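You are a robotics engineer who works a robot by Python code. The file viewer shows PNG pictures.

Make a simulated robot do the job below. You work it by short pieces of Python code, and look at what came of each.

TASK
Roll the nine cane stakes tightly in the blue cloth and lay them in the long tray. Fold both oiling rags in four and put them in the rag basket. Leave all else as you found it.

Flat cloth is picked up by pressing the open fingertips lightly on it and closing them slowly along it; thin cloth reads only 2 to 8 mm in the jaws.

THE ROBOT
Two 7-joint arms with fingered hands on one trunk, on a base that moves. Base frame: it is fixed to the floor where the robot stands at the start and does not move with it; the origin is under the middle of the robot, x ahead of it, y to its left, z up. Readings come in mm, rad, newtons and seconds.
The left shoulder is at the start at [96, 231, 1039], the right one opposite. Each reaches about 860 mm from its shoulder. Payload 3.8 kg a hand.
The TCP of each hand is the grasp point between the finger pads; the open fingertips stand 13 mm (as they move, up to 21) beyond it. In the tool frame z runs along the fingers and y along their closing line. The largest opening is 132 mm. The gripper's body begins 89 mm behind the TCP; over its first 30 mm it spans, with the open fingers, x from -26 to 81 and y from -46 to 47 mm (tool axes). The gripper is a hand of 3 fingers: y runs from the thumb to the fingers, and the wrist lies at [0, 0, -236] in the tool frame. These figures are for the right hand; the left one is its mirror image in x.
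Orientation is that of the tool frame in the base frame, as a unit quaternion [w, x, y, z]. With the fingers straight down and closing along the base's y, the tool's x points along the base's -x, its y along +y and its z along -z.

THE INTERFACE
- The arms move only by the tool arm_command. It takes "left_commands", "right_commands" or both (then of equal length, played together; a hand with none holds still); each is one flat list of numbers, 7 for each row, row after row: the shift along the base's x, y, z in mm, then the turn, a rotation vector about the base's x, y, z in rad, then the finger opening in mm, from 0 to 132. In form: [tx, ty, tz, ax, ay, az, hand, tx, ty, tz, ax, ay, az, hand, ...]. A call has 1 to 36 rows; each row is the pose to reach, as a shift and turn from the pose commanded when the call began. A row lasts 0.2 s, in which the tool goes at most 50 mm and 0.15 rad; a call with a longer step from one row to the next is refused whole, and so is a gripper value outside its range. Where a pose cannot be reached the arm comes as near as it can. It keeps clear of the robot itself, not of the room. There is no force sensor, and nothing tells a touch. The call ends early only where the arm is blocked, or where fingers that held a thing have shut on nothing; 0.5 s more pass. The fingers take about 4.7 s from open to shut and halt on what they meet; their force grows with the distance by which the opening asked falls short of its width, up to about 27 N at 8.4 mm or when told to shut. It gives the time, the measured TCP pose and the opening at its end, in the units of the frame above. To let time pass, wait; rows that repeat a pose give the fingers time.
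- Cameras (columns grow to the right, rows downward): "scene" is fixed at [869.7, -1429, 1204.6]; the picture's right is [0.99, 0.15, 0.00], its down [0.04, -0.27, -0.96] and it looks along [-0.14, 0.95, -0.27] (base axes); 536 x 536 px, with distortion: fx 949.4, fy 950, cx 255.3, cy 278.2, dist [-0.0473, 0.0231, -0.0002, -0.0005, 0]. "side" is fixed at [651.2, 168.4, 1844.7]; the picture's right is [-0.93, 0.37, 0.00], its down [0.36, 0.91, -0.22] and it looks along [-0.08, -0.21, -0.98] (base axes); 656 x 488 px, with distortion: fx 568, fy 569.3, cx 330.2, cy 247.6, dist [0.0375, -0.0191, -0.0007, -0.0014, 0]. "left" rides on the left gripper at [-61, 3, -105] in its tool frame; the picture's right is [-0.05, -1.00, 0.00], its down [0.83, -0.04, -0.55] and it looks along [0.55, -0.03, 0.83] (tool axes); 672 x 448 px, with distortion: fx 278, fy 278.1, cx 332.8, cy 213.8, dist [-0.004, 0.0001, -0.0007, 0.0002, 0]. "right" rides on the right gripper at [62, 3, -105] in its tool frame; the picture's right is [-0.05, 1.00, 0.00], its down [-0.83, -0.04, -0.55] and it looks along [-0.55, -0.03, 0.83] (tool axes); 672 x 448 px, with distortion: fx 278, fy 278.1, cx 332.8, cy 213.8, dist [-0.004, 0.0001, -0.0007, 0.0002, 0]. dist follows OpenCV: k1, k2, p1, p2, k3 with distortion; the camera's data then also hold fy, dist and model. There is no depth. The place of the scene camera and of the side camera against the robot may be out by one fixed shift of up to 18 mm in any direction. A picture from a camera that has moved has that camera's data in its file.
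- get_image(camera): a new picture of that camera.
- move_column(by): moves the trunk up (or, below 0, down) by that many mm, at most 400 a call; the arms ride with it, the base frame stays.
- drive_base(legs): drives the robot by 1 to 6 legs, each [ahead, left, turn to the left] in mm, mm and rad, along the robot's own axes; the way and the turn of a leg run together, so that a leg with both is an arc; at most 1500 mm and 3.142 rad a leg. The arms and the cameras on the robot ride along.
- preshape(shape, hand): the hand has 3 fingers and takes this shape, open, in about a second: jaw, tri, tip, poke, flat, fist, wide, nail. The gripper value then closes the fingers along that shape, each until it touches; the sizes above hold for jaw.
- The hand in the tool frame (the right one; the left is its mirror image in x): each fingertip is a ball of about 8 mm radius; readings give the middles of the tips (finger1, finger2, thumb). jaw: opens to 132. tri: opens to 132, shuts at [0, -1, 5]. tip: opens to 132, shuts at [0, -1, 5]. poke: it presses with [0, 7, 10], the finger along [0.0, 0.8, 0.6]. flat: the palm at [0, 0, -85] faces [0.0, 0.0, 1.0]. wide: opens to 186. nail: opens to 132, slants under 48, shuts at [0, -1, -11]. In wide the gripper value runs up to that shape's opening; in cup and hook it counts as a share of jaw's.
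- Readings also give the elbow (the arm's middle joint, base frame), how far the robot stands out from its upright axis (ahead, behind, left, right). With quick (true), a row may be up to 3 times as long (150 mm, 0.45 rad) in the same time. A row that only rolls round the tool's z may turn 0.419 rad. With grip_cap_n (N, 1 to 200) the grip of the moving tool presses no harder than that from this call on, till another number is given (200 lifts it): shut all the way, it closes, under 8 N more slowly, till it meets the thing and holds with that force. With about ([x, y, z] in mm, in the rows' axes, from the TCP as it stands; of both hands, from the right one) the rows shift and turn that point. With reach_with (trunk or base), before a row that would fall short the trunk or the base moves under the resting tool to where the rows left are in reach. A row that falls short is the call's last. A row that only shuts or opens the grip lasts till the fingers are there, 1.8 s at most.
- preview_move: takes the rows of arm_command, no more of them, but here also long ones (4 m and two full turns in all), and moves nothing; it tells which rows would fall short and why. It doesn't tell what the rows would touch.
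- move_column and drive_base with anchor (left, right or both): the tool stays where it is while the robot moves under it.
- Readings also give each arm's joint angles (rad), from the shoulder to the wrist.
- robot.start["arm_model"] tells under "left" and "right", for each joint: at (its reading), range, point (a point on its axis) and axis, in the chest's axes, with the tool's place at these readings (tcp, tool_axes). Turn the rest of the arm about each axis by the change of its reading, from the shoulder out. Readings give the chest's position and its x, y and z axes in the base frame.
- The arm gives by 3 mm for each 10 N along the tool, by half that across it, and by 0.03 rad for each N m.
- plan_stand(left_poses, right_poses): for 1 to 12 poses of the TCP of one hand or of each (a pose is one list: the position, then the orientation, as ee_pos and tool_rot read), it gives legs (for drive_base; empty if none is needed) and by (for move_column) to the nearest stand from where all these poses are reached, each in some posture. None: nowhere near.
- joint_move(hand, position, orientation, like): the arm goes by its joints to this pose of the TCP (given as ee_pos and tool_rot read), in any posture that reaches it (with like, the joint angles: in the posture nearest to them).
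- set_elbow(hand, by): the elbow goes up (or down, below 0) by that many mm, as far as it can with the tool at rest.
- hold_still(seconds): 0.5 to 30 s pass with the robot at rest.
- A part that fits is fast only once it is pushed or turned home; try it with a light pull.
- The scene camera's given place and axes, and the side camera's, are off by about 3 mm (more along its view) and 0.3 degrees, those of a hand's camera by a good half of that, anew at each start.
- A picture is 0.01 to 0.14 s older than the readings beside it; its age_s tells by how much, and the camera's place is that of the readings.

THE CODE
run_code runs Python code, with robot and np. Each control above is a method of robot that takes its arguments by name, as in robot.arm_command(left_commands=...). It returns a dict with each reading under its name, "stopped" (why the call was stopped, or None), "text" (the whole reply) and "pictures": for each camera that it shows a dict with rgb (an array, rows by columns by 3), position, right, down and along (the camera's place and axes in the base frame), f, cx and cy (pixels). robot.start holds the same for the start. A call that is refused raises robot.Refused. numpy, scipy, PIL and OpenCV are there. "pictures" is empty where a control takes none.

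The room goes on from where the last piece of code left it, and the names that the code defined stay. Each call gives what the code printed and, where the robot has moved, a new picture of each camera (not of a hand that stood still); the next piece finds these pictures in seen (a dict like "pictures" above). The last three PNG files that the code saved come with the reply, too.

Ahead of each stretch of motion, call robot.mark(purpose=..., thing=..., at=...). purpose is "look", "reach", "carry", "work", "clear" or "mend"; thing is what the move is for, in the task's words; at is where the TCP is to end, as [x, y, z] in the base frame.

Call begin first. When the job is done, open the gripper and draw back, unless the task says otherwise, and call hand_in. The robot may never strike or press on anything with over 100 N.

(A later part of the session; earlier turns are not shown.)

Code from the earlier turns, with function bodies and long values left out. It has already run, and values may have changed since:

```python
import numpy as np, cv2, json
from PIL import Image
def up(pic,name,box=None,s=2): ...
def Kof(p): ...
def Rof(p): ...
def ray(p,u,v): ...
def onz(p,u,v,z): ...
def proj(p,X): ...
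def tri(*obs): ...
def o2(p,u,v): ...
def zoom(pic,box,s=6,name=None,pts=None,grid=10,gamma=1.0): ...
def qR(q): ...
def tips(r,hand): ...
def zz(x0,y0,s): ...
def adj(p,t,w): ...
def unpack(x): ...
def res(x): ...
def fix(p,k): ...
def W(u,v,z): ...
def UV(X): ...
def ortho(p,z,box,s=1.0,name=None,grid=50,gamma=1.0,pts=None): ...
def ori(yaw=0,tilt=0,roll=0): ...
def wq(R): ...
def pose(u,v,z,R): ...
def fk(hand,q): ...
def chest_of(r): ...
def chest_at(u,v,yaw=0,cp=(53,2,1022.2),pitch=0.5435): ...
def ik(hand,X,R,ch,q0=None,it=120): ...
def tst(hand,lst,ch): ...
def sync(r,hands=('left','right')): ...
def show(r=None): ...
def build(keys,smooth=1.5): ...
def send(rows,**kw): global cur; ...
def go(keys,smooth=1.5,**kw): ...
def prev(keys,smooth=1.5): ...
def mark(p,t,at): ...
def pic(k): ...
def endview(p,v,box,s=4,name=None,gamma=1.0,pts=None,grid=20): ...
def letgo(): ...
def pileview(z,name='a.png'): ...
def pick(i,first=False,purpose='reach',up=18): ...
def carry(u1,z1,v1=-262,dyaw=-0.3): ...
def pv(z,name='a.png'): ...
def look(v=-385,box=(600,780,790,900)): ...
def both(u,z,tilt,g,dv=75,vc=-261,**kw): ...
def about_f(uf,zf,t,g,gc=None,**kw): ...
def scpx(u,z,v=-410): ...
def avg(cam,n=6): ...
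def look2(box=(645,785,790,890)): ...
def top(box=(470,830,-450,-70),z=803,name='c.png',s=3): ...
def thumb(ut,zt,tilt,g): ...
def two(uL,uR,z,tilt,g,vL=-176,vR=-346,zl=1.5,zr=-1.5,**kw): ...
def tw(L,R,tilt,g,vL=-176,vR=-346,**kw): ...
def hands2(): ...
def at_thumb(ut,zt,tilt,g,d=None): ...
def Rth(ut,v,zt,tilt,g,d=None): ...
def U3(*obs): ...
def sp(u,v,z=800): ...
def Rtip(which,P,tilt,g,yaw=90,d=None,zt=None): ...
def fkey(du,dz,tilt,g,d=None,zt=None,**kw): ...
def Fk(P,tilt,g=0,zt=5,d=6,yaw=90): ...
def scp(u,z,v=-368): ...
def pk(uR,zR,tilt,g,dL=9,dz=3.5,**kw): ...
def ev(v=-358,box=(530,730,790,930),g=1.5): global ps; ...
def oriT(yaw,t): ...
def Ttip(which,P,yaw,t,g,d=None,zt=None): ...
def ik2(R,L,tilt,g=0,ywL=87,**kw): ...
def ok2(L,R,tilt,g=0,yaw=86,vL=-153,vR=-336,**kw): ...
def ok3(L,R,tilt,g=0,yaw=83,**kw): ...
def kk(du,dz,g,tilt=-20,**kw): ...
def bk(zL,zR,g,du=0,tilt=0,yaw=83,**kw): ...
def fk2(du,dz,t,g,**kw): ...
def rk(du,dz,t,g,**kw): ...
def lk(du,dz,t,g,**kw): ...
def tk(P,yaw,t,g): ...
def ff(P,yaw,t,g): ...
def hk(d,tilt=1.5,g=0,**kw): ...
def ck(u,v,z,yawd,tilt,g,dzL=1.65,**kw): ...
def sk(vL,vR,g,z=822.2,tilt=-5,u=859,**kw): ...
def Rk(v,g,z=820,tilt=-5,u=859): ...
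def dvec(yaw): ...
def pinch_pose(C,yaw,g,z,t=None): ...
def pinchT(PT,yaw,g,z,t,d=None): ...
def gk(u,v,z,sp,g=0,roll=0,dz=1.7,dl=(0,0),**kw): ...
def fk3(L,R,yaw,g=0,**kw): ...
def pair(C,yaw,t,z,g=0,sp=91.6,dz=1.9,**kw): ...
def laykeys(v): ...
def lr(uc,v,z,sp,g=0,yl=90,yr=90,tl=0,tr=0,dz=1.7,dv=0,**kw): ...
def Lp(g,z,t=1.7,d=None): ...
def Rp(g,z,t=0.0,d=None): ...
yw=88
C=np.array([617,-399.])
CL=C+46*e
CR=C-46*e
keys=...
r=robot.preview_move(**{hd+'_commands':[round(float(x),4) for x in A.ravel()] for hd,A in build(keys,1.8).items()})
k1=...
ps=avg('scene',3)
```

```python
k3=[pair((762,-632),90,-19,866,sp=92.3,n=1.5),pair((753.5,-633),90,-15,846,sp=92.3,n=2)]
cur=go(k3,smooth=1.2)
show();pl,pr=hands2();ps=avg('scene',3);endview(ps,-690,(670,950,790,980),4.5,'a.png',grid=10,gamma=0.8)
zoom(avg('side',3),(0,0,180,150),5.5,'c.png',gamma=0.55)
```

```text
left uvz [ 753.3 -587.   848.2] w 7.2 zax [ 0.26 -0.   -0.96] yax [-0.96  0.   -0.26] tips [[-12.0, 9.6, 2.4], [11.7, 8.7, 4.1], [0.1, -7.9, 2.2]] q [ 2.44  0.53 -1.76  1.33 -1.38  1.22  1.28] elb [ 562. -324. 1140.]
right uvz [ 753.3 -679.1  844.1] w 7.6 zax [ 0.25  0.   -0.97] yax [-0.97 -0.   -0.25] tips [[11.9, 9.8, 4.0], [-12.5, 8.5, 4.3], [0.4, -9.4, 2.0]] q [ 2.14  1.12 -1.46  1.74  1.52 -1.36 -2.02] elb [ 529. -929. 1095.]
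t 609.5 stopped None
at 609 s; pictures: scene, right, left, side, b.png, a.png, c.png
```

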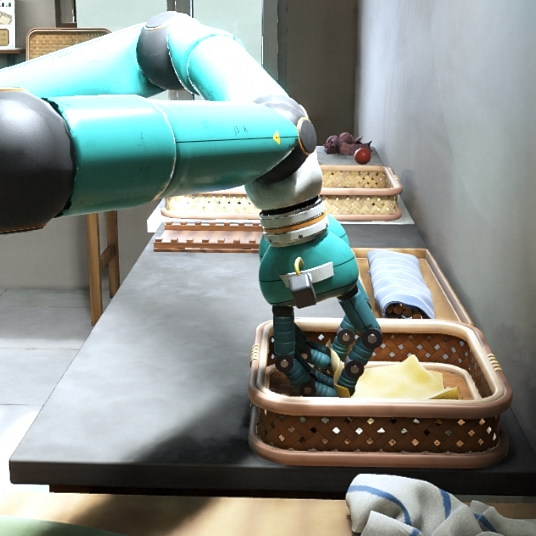

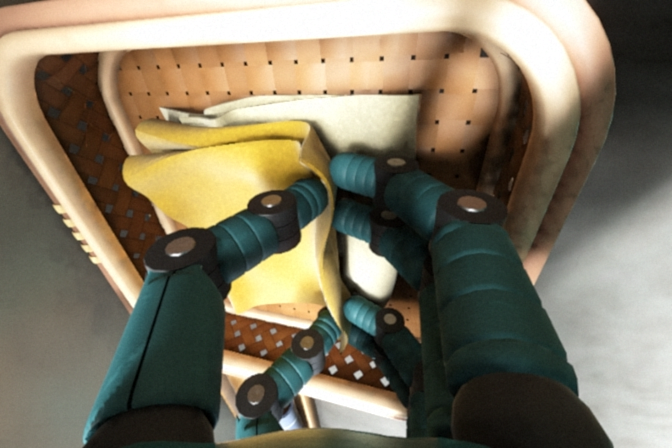

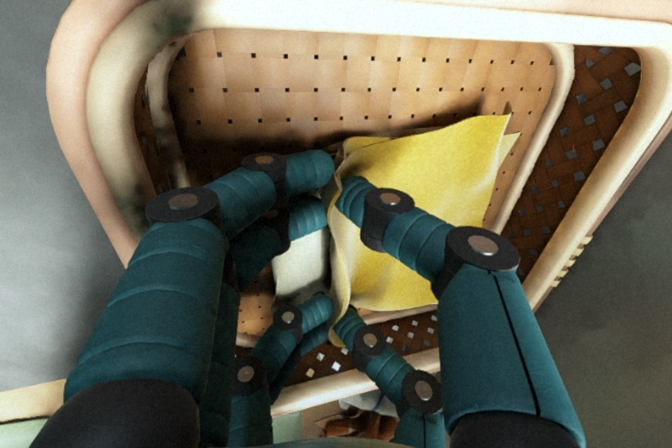

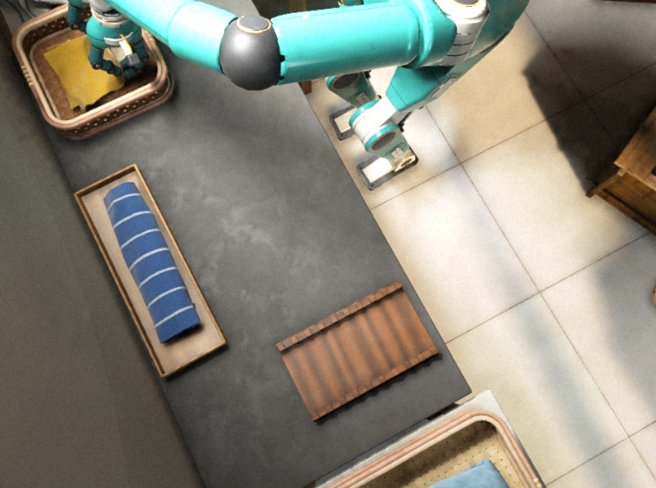

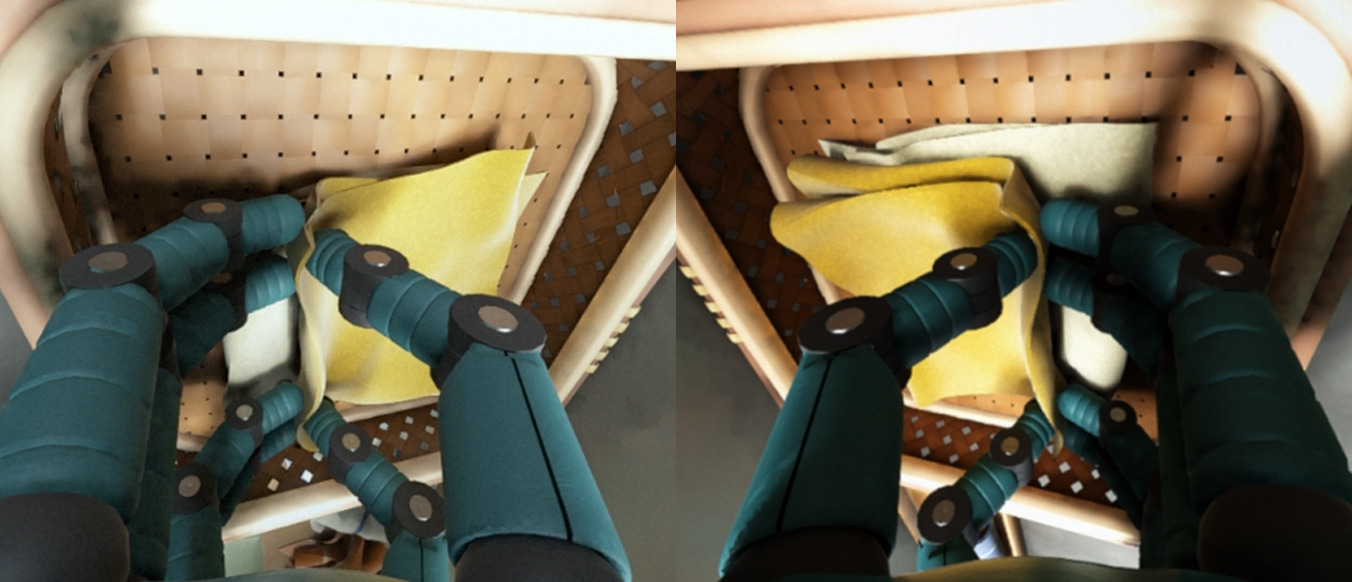

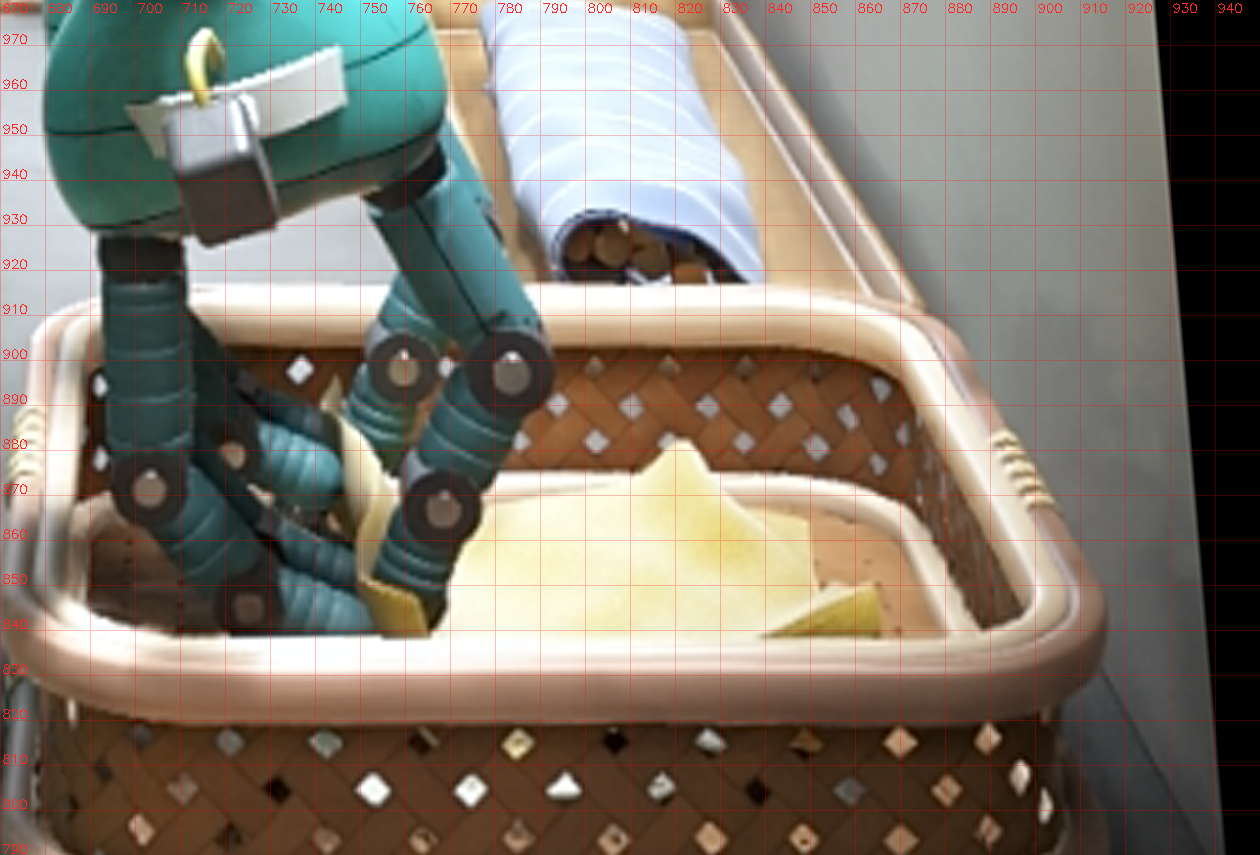

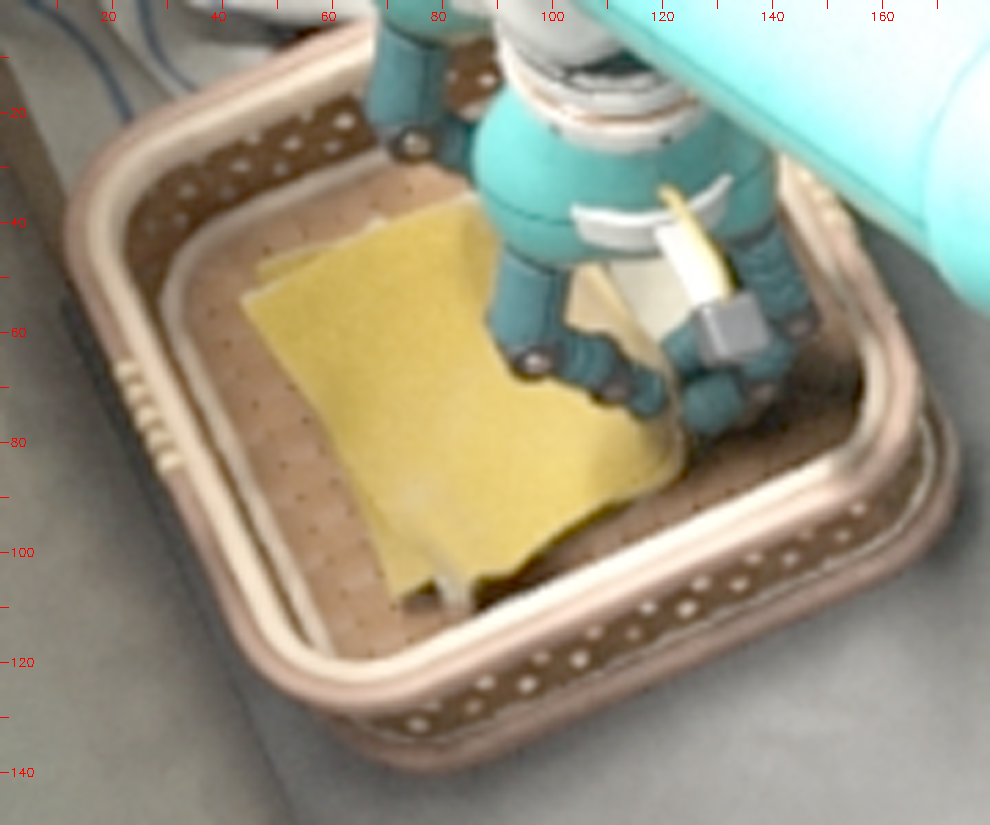

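```python
mark('clear','yellow oiling rag',(740,-688,930))
k4=[pair((757,-633),90,-7,847,g=28,sp=92.3,n=5),pair((755,-633),90,-4,864,g=28,sp=93,n=1.5),pair((750,-633),90,-4,897,g=30,sp=97,n=1.5),pair((738,-632),90,-4,935,g=34,sp=112,n=1.7)]
cur=go(k4,smooth=1.0)
show();pl,pr=hands2();ps=avg('scene',3);endview(ps,-640,(670,950,790,980),4.5,'a.png',grid=10,gamma=1.2)
zoom(avg('side',3),(0,0,180,150),5.5,'c.png',gamma=0.8)
```

```text
left uvz [ 737.4 -575.   937.5] w 33.5 zax [ 0.07  0.01 -1.  ] yax [-1.    0.   -0.07] tips [[-11.8, 24.5, 5.0], [13.0, 25.6, 5.4], [0.2, -25.4, 4.6]] q [ 2.51  0.53 -1.64  1.11 -1.16  1.52  1.06] elb [ 552. -330. 1165.]
right uvz [ 737.8 -687.9  933.1] w 33.1 zax [ 0.07 -0.   -1.  ] yax [-1.    0.   -0.07] tips [[12.4, 25.0, 5.2], [-11.6, 25.6, 5.6], [0.2, -25.8, 4.7]] q [ 2.28  1.09 -1.4   1.53  1.8  -1.64 -2.19] elb [ 529. -912. 1130.]
t 612.2 stopped None
at 612 s; pictures: scene, right, left, side, b.png, a.png, c.png
```

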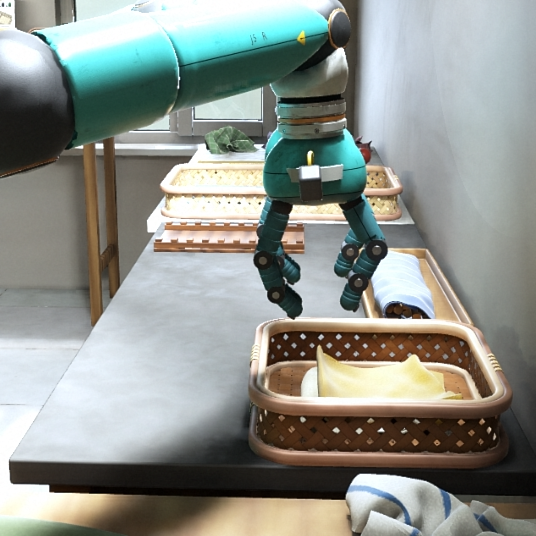

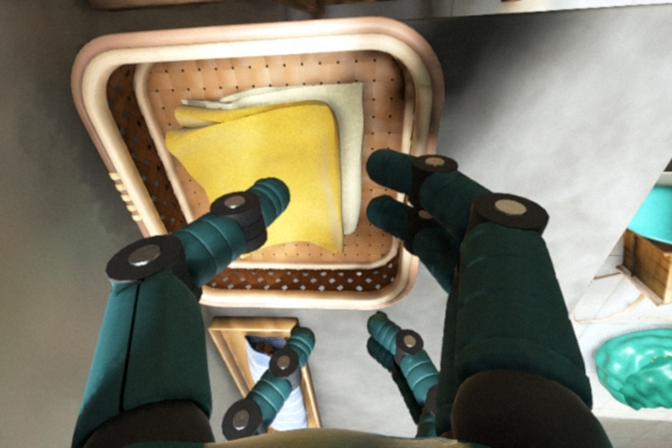

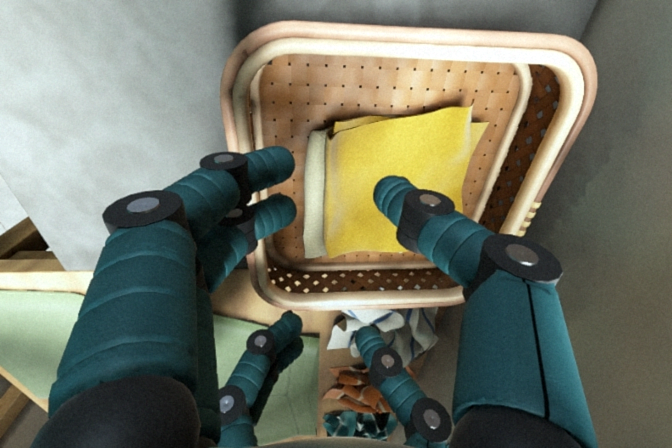

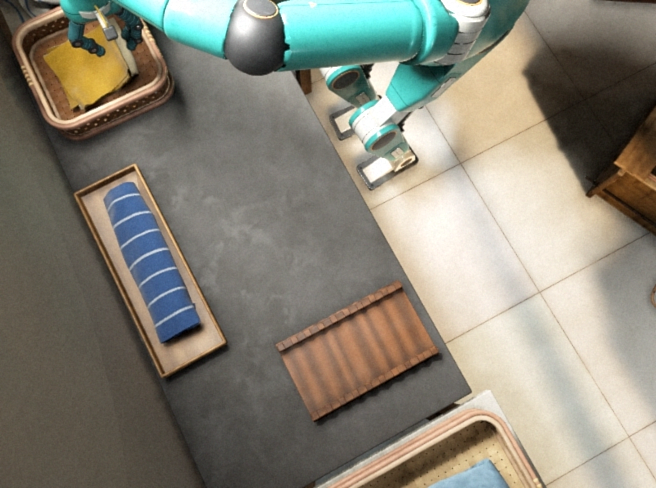

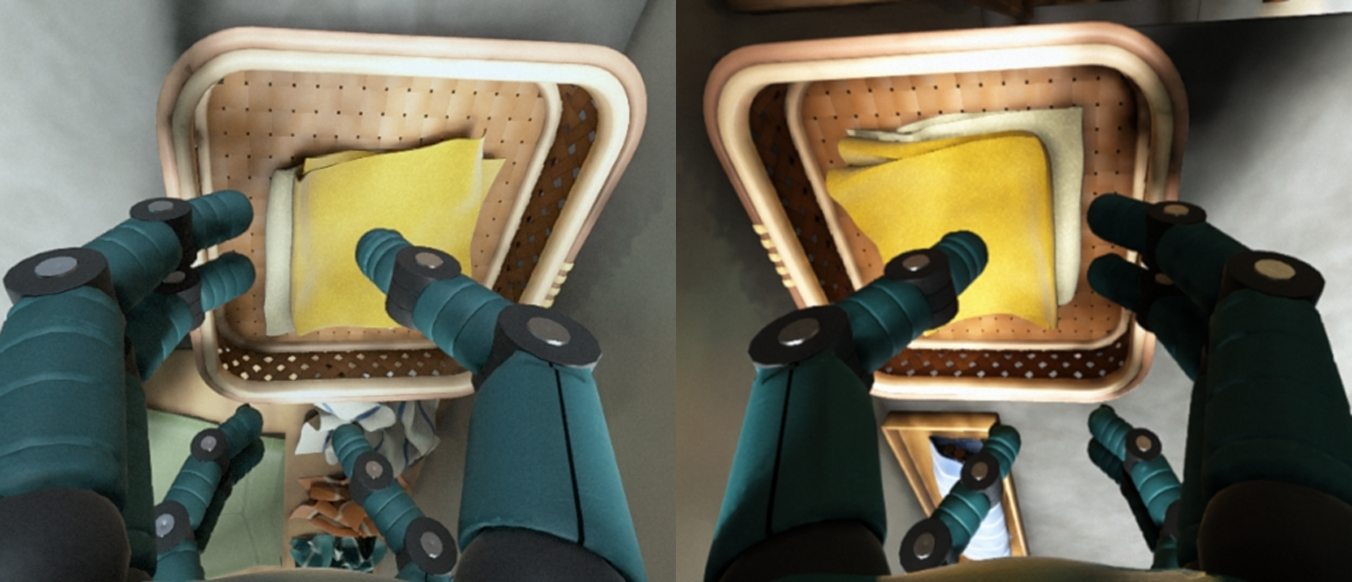

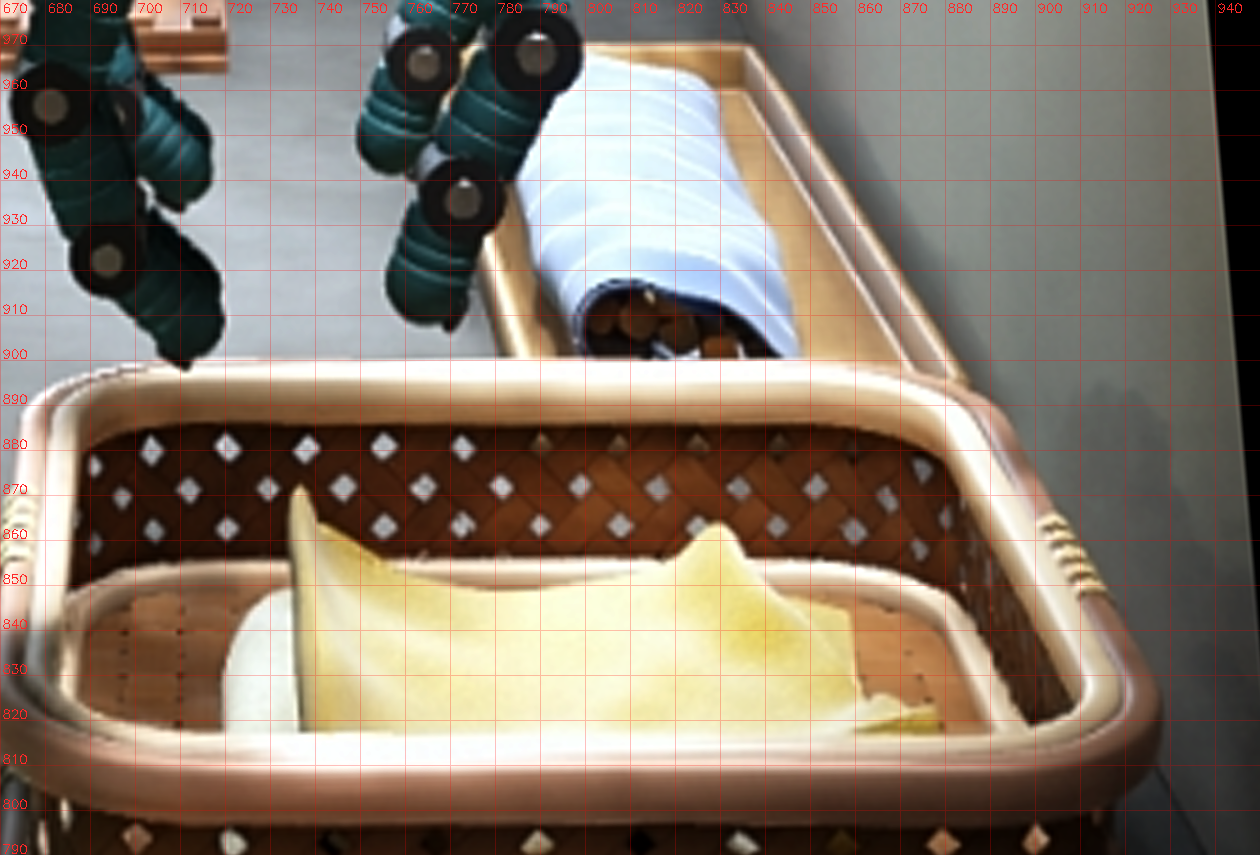

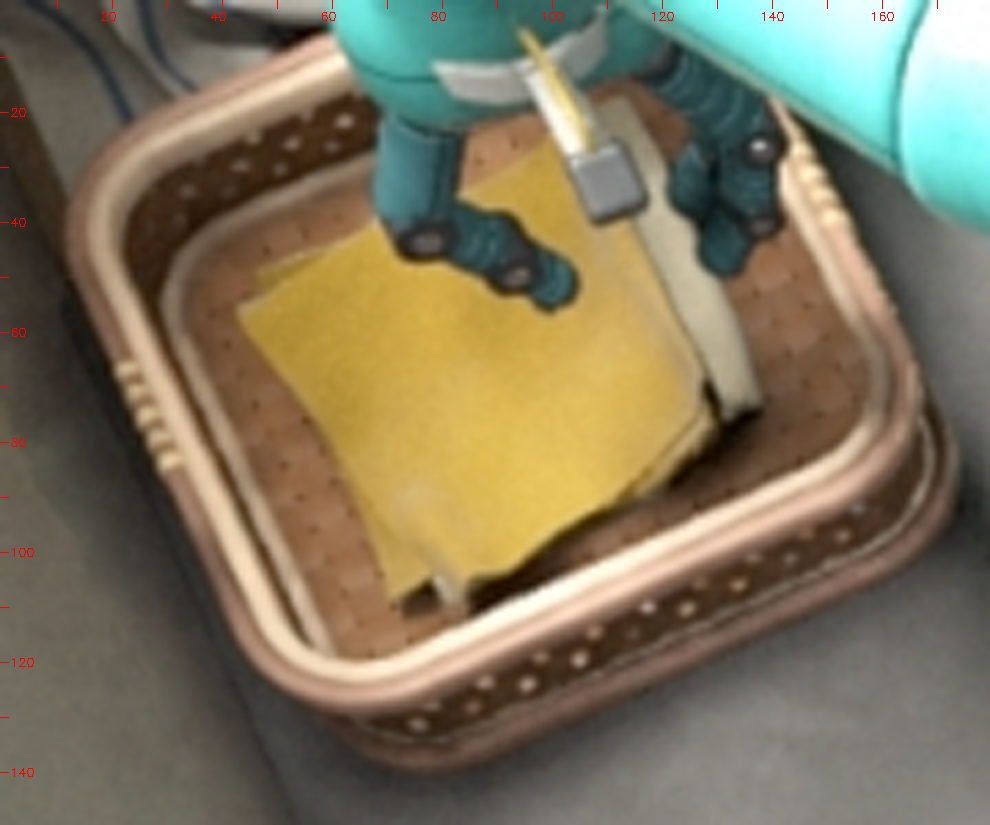

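```python
p=avg('side',5);ps=avg('scene',5);pl=avg('left',4);pr=avg('right',4)
zoom(pl,(290,90,500,275),5.5,'a.png',gamma=1.3)
zoom(pr,(155,70,375,270),5.2,'b.png',gamma=1.3)
zoom(ps,(290,335,470,405),7,'c.png',gamma=1.8)
```

```text
at 612 s; pictures: a.png, b.png, c.png
```

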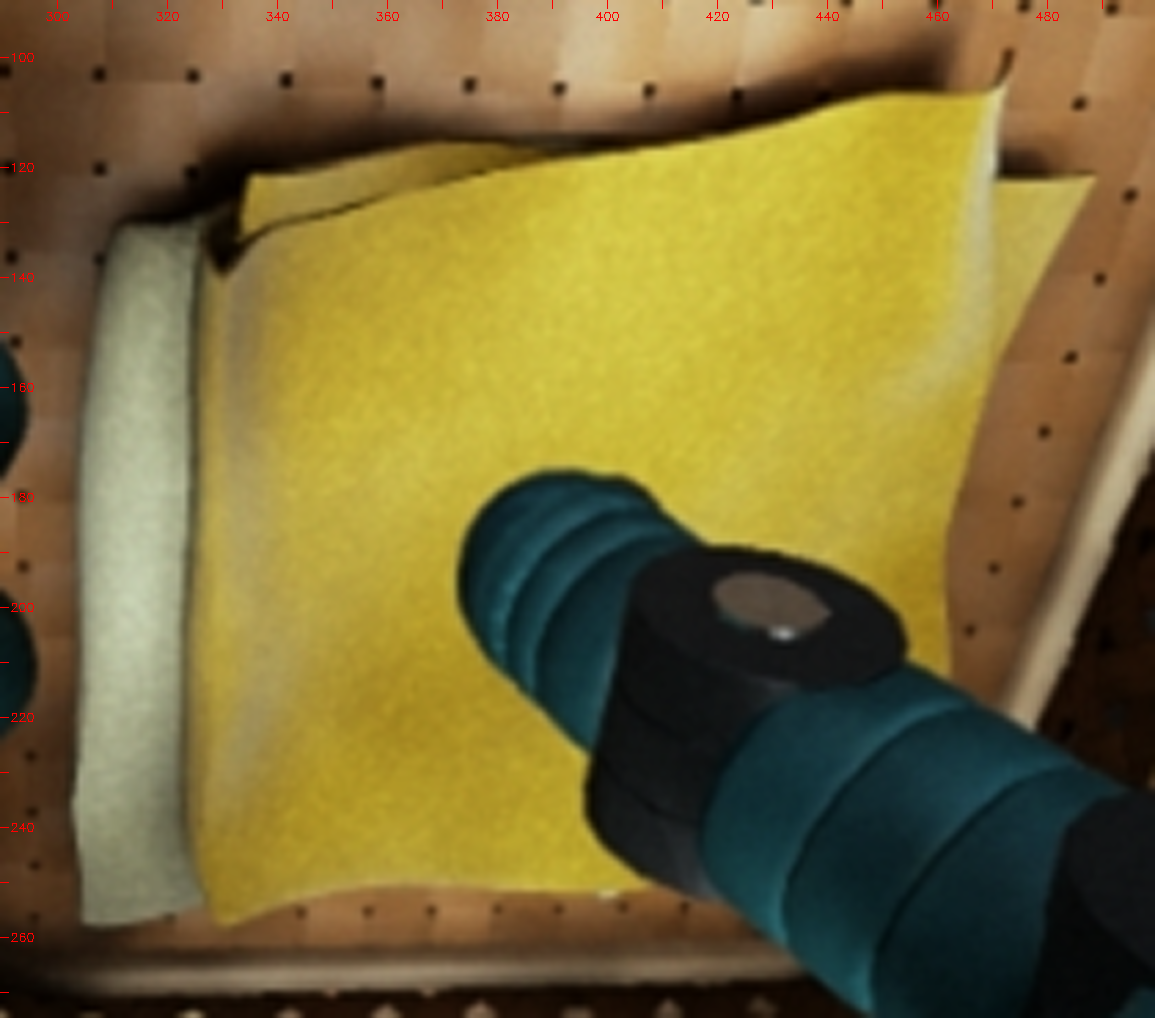

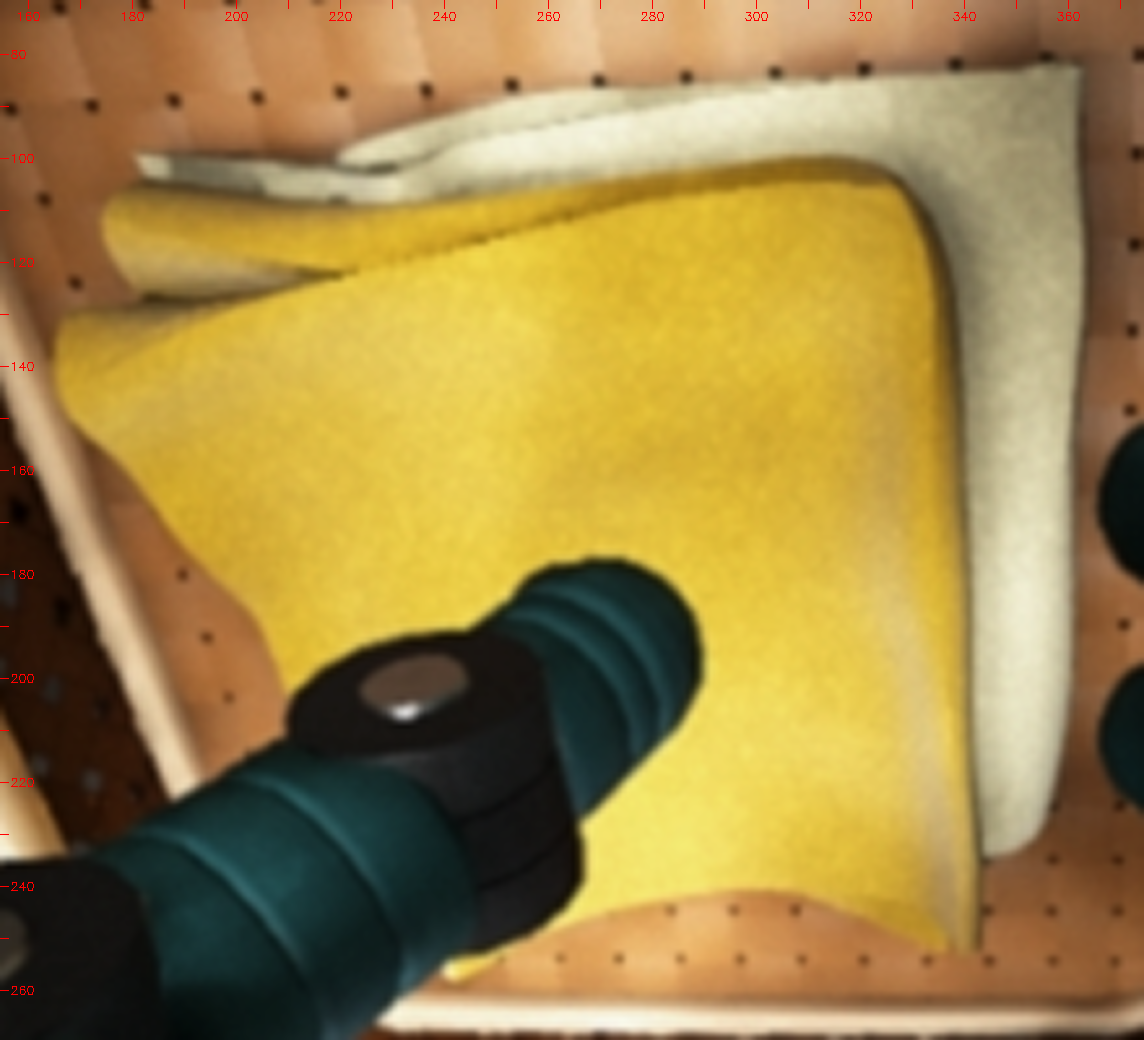

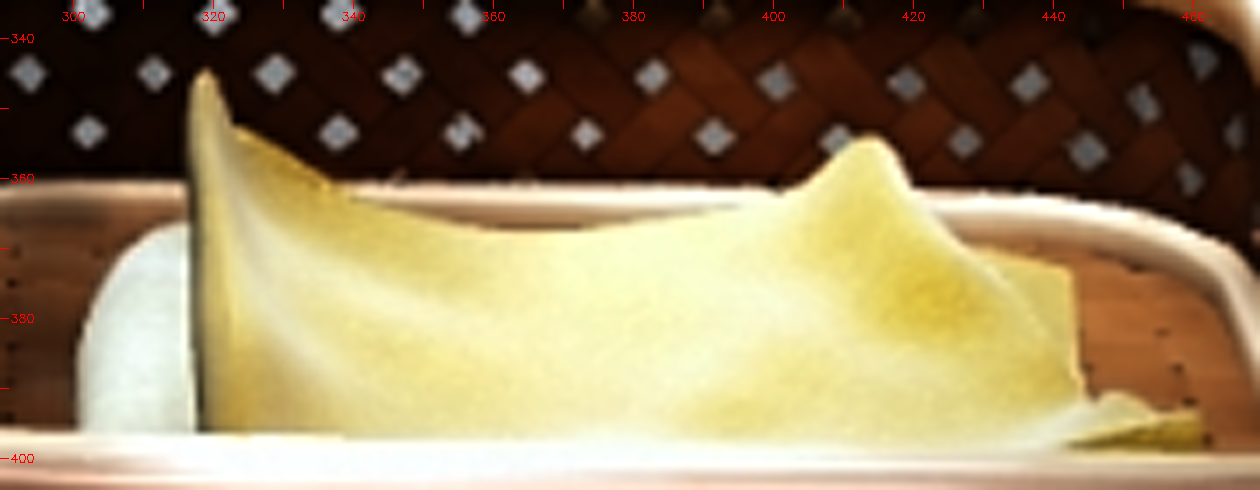

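```python
print('crease left top',U3((ps,319,344),(pr,340,253)),U3((ps,319,344),(pl,330,139)))
print('crease right',U3((pl,331,277),(pr,327,106)))
print('hem top',U3((ps,414,354),(pl,469,107)))
print('far-left lower',U3((ps,443,373),(pl,488,121)))
print('far-right top',U3((p,43.5,56),(pr,166,140)), 'lower',U3((p,47,49),(pr,176,112)))
print('green near right',U3((pl,305,277),(pr,362,82)))
print('green far right',UV(onz(pr,181,100,808)))
```

```text
crease left top (array([ 739.4, -579.8,  850.7]), [0.9, 0.9]) (array([ 739.7, -577.3,  849.8]), [1.2, 1.2])
crease right (array([ 745.6, -708. ,  856.2]), [2.0, 2.0])
hem top (array([ 842.7, -555.7,  833.2]), [2.1, 2.1])
far-left lower (array([ 872.3, -569.3,  817.2]), [1.8, 1.8])
far-right top (array([ 869.2, -684.8,  842.6]), [0.8, 0.8]) lower (array([ 859.5, -702.7,  833.6]), [0.8, 0.8])
green near right (array([ 722.3, -719.2,  845.1]), [0.6, 0.6])
green far right [ 867.45377444 -705.79450812  808.        ]
at 612 s; pictures: none, as the robot has not moved
```

```python
def iron(u,z,t=-16,g=33,vl=-594,vr=-687,**kw):
    return dict(L=ff((u,vl,z+1.7),90,t,g),R=ff((u,vr,z-1.7),90,t,g),**kw)
keys=[iron(752,905,t=-10,vl=-588,n=2),iron(766,876,n=1.6),iron(760,858,n=1.3),iron(746,847,n=1.5),iron(735,838,n=1.6),iron(734,836,n=1.2),iron(735,850,n=1.3),iron(733,885,t=-12,n=1.5),iron(712,925,t=-5,vl=-582,n=1.8)]
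r=robot.preview_move(**{hd+'_commands':[round(float(x),4) for x in A.ravel()] for hd,A in build(keys,1.0).items()});print(r['text'][:200])
if 'every row is in reach' in r['text']:
    mark('work','both oiling rags: smooth the creases flat',iron(734,836)['R'][0])
    cur=go(keys,smooth=1.0)
    show();p=avg('side',3);ps=avg('scene',3);pl=avg('left',3);pr=avg('right',3)
    zoom(pl,(270,80,510,290),4.5,'a.png',gamma=1.3)
    zoom(pr,(145,55,395,280),4.5,'b.png',gamma=1.3)
    zoom(ps,(280,335,470,405),7,'c.png',gamma=1.8)
```

```text
every row is in reach
left fingertips at the last pose, as now bent (base frame): [[769.0, -491.0, 927.0], [771.0, -515.0, 927.0], [820.0, -497.0, 932.0]]
right fingertips at the last pose, as now ben
left uvz [ 736.4 -581.8  933.9] w 33.5 zax [ 0.09  0.   -1.  ] yax [-1.    0.   -0.09] tips [[-11.8, 24.5, 5.0], [13.0, 25.6, 5.4], [0.2, -25.4, 4.6]] q [ 2.5   0.53 -1.63  1.13 -1.18  1.5   1.09] elb [ 552. -330. 1163.]
right uvz [ 736.8 -686.7  930.8] w 32.8 zax [ 0.09 -0.   -1.  ] yax [-1.   -0.   -0.09] tips [[12.4, 25.0, 5.2], [-11.5, 23.7, 5.9], [0.2, -25.8, 4.7]] q [ 2.29  1.1  -1.41  1.56  1.79 -1.61 -2.17] elb [ 527. -916. 1132.]
t 615.8 stopped None
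at 616 s; pictures: scene, left, side, a.png, b.png, c.png
```

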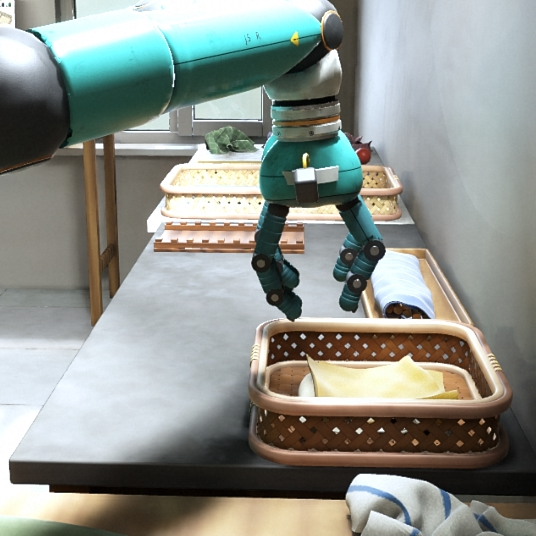

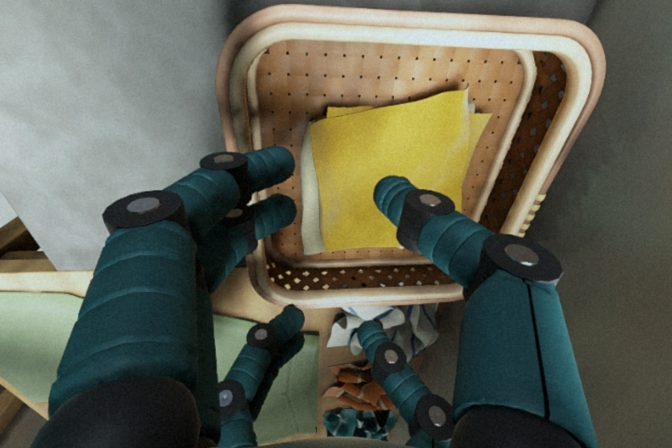

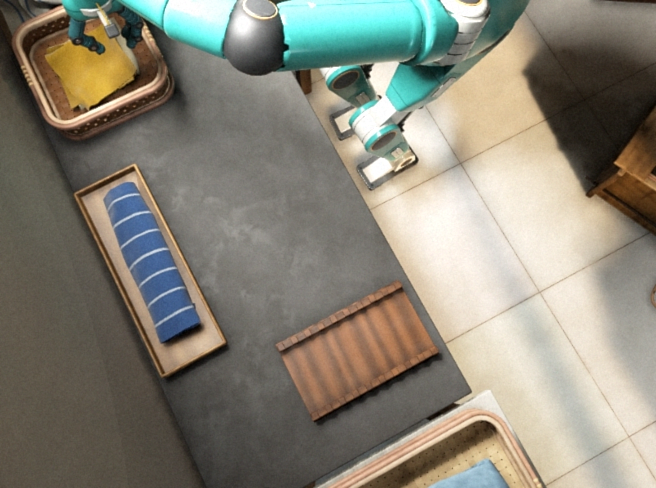

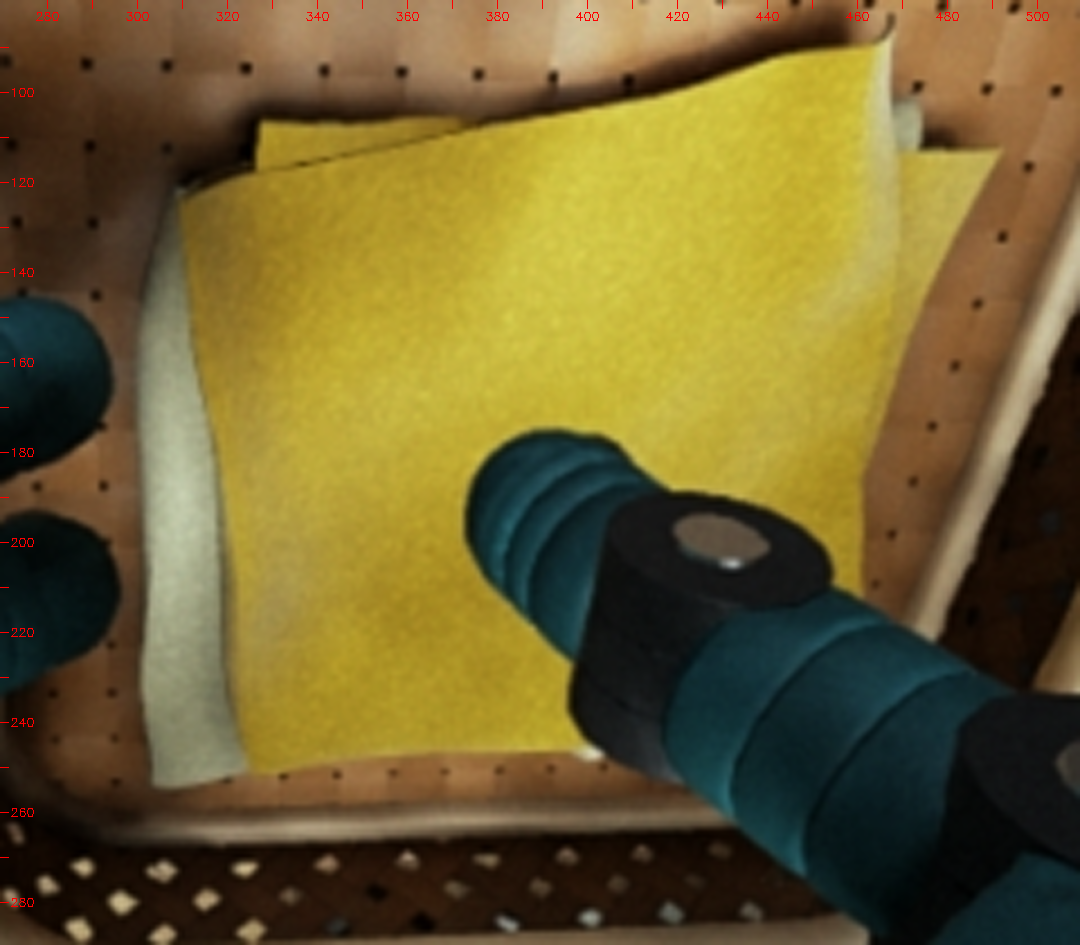

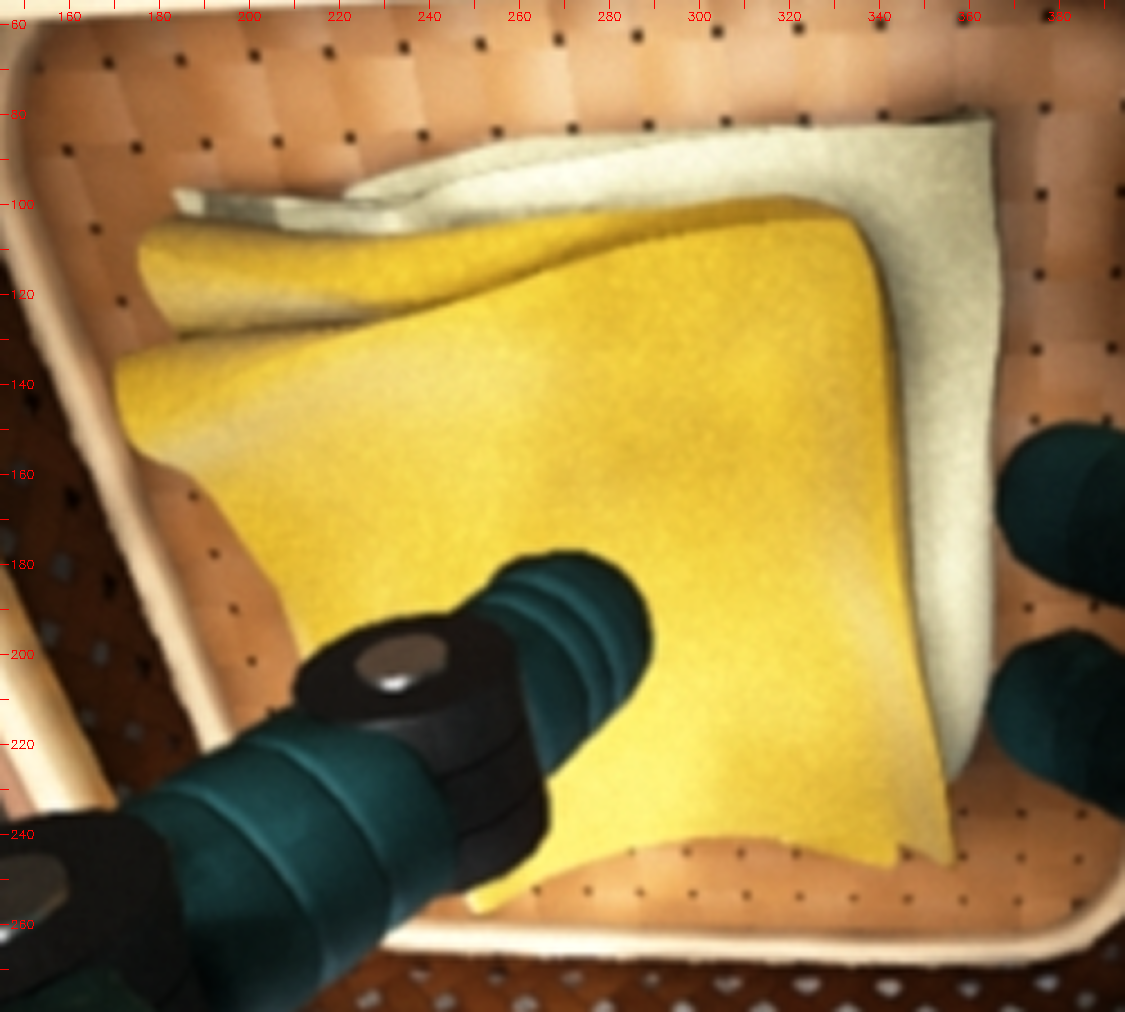

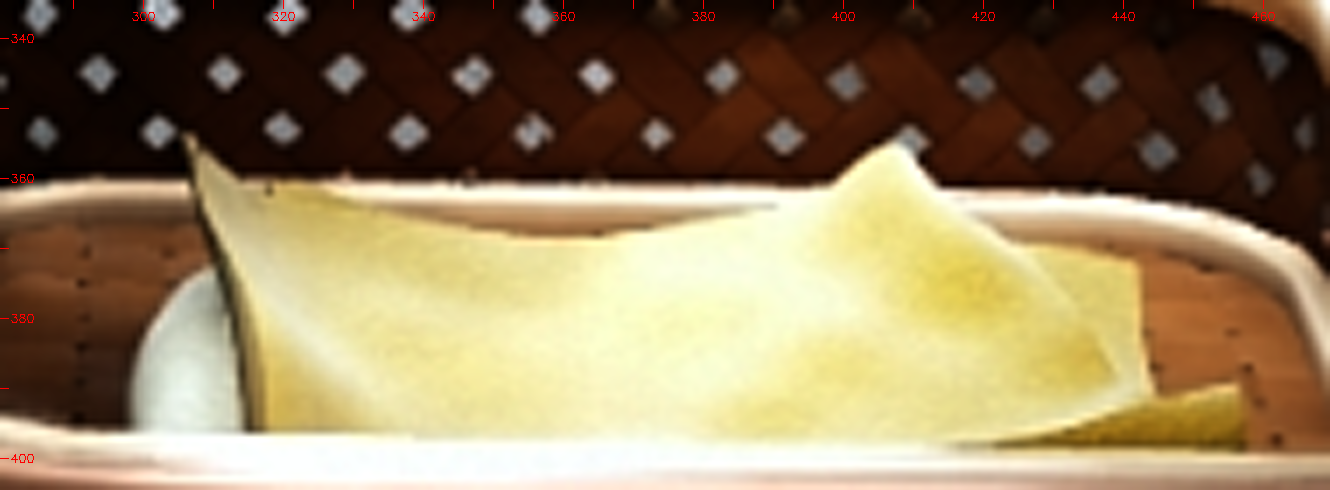

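```python
print('yellow crease left',U3((ps,306.5,353),(pr,356,247)),'right',U3((pl,325,251),(pr,334,104)),'green right',U3((pl,303,254),(pr,365,81)))
keys=[dict(L=((690,-530,965),oriT(90,-4),55),R=((690,-675,962),oriT(90,-4),55),n=3),
      dict(L=((565,-395,995),oriT(90,0),100),R=((560,-625,995),oriT(90,0),100),n=8)]
r=robot.preview_move(**{hd+'_commands':[round(float(x),4) for x in A.ravel()] for hd,A in build(keys,2).items()});print(r['text'][:100])
if 'every row is in reach' in r['text']:
    mark('clear','hands clear of the rag basket and the long tray',(560,-625,995))
    cur=go(keys,smooth=2)
    show();p=avg('side',5);ps=avg('scene',5)
    ortho(p,820,(660,950,-770,-20),1.8,'a.png',grid=50,gamma=0.75)
    zoom(ps,(340,235,480,330),8,'b.png',gamma=0.8)
```

```text
yellow crease left (array([ 726.1, -578.6,  840. ]), [0.6, 0.6]) right (array([ 742.5, -702.8,  830.7]), [0.3, 0.3]) green right (array([ 720.9, -715.3,  820.5]), [0.2, 0.2])
every row is in reach
left fingertips at the last pose, as now bent (base frame): [[578.0, -323.0, 9
left uvz [ 564.7 -395.4  995. ] w 99.4 zax [ 0.  0. -1.] yax [-1. -0. -0.] tips [[-12.2, 57.8, 5.5], [12.0, 58.3, 5.9], [-0.2, -58.8, 4.2]] q [ 2.68  1.26 -1.58  2.04 -0.98  1.58  1.3 ] elb [ 460. -116. 1212.]
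right uvz [ 559.5 -625.   995.2] w 98.6 zax [ 0.01 -0.   -1.  ] yax [-1.    0.   -0.01] tips [[12.2, 57.7, 4.7], [-11.9, 58.1, 4.7], [0.1, -58.5, 3.7]] q [ 2.48  1.14 -1.3   2.01  2.1  -1.69 -1.67] elb [ 504. -915. 1182.]
t 618.9 stopped None
at 619 s; pictures: scene, right, left, side, a.png, b.png
```

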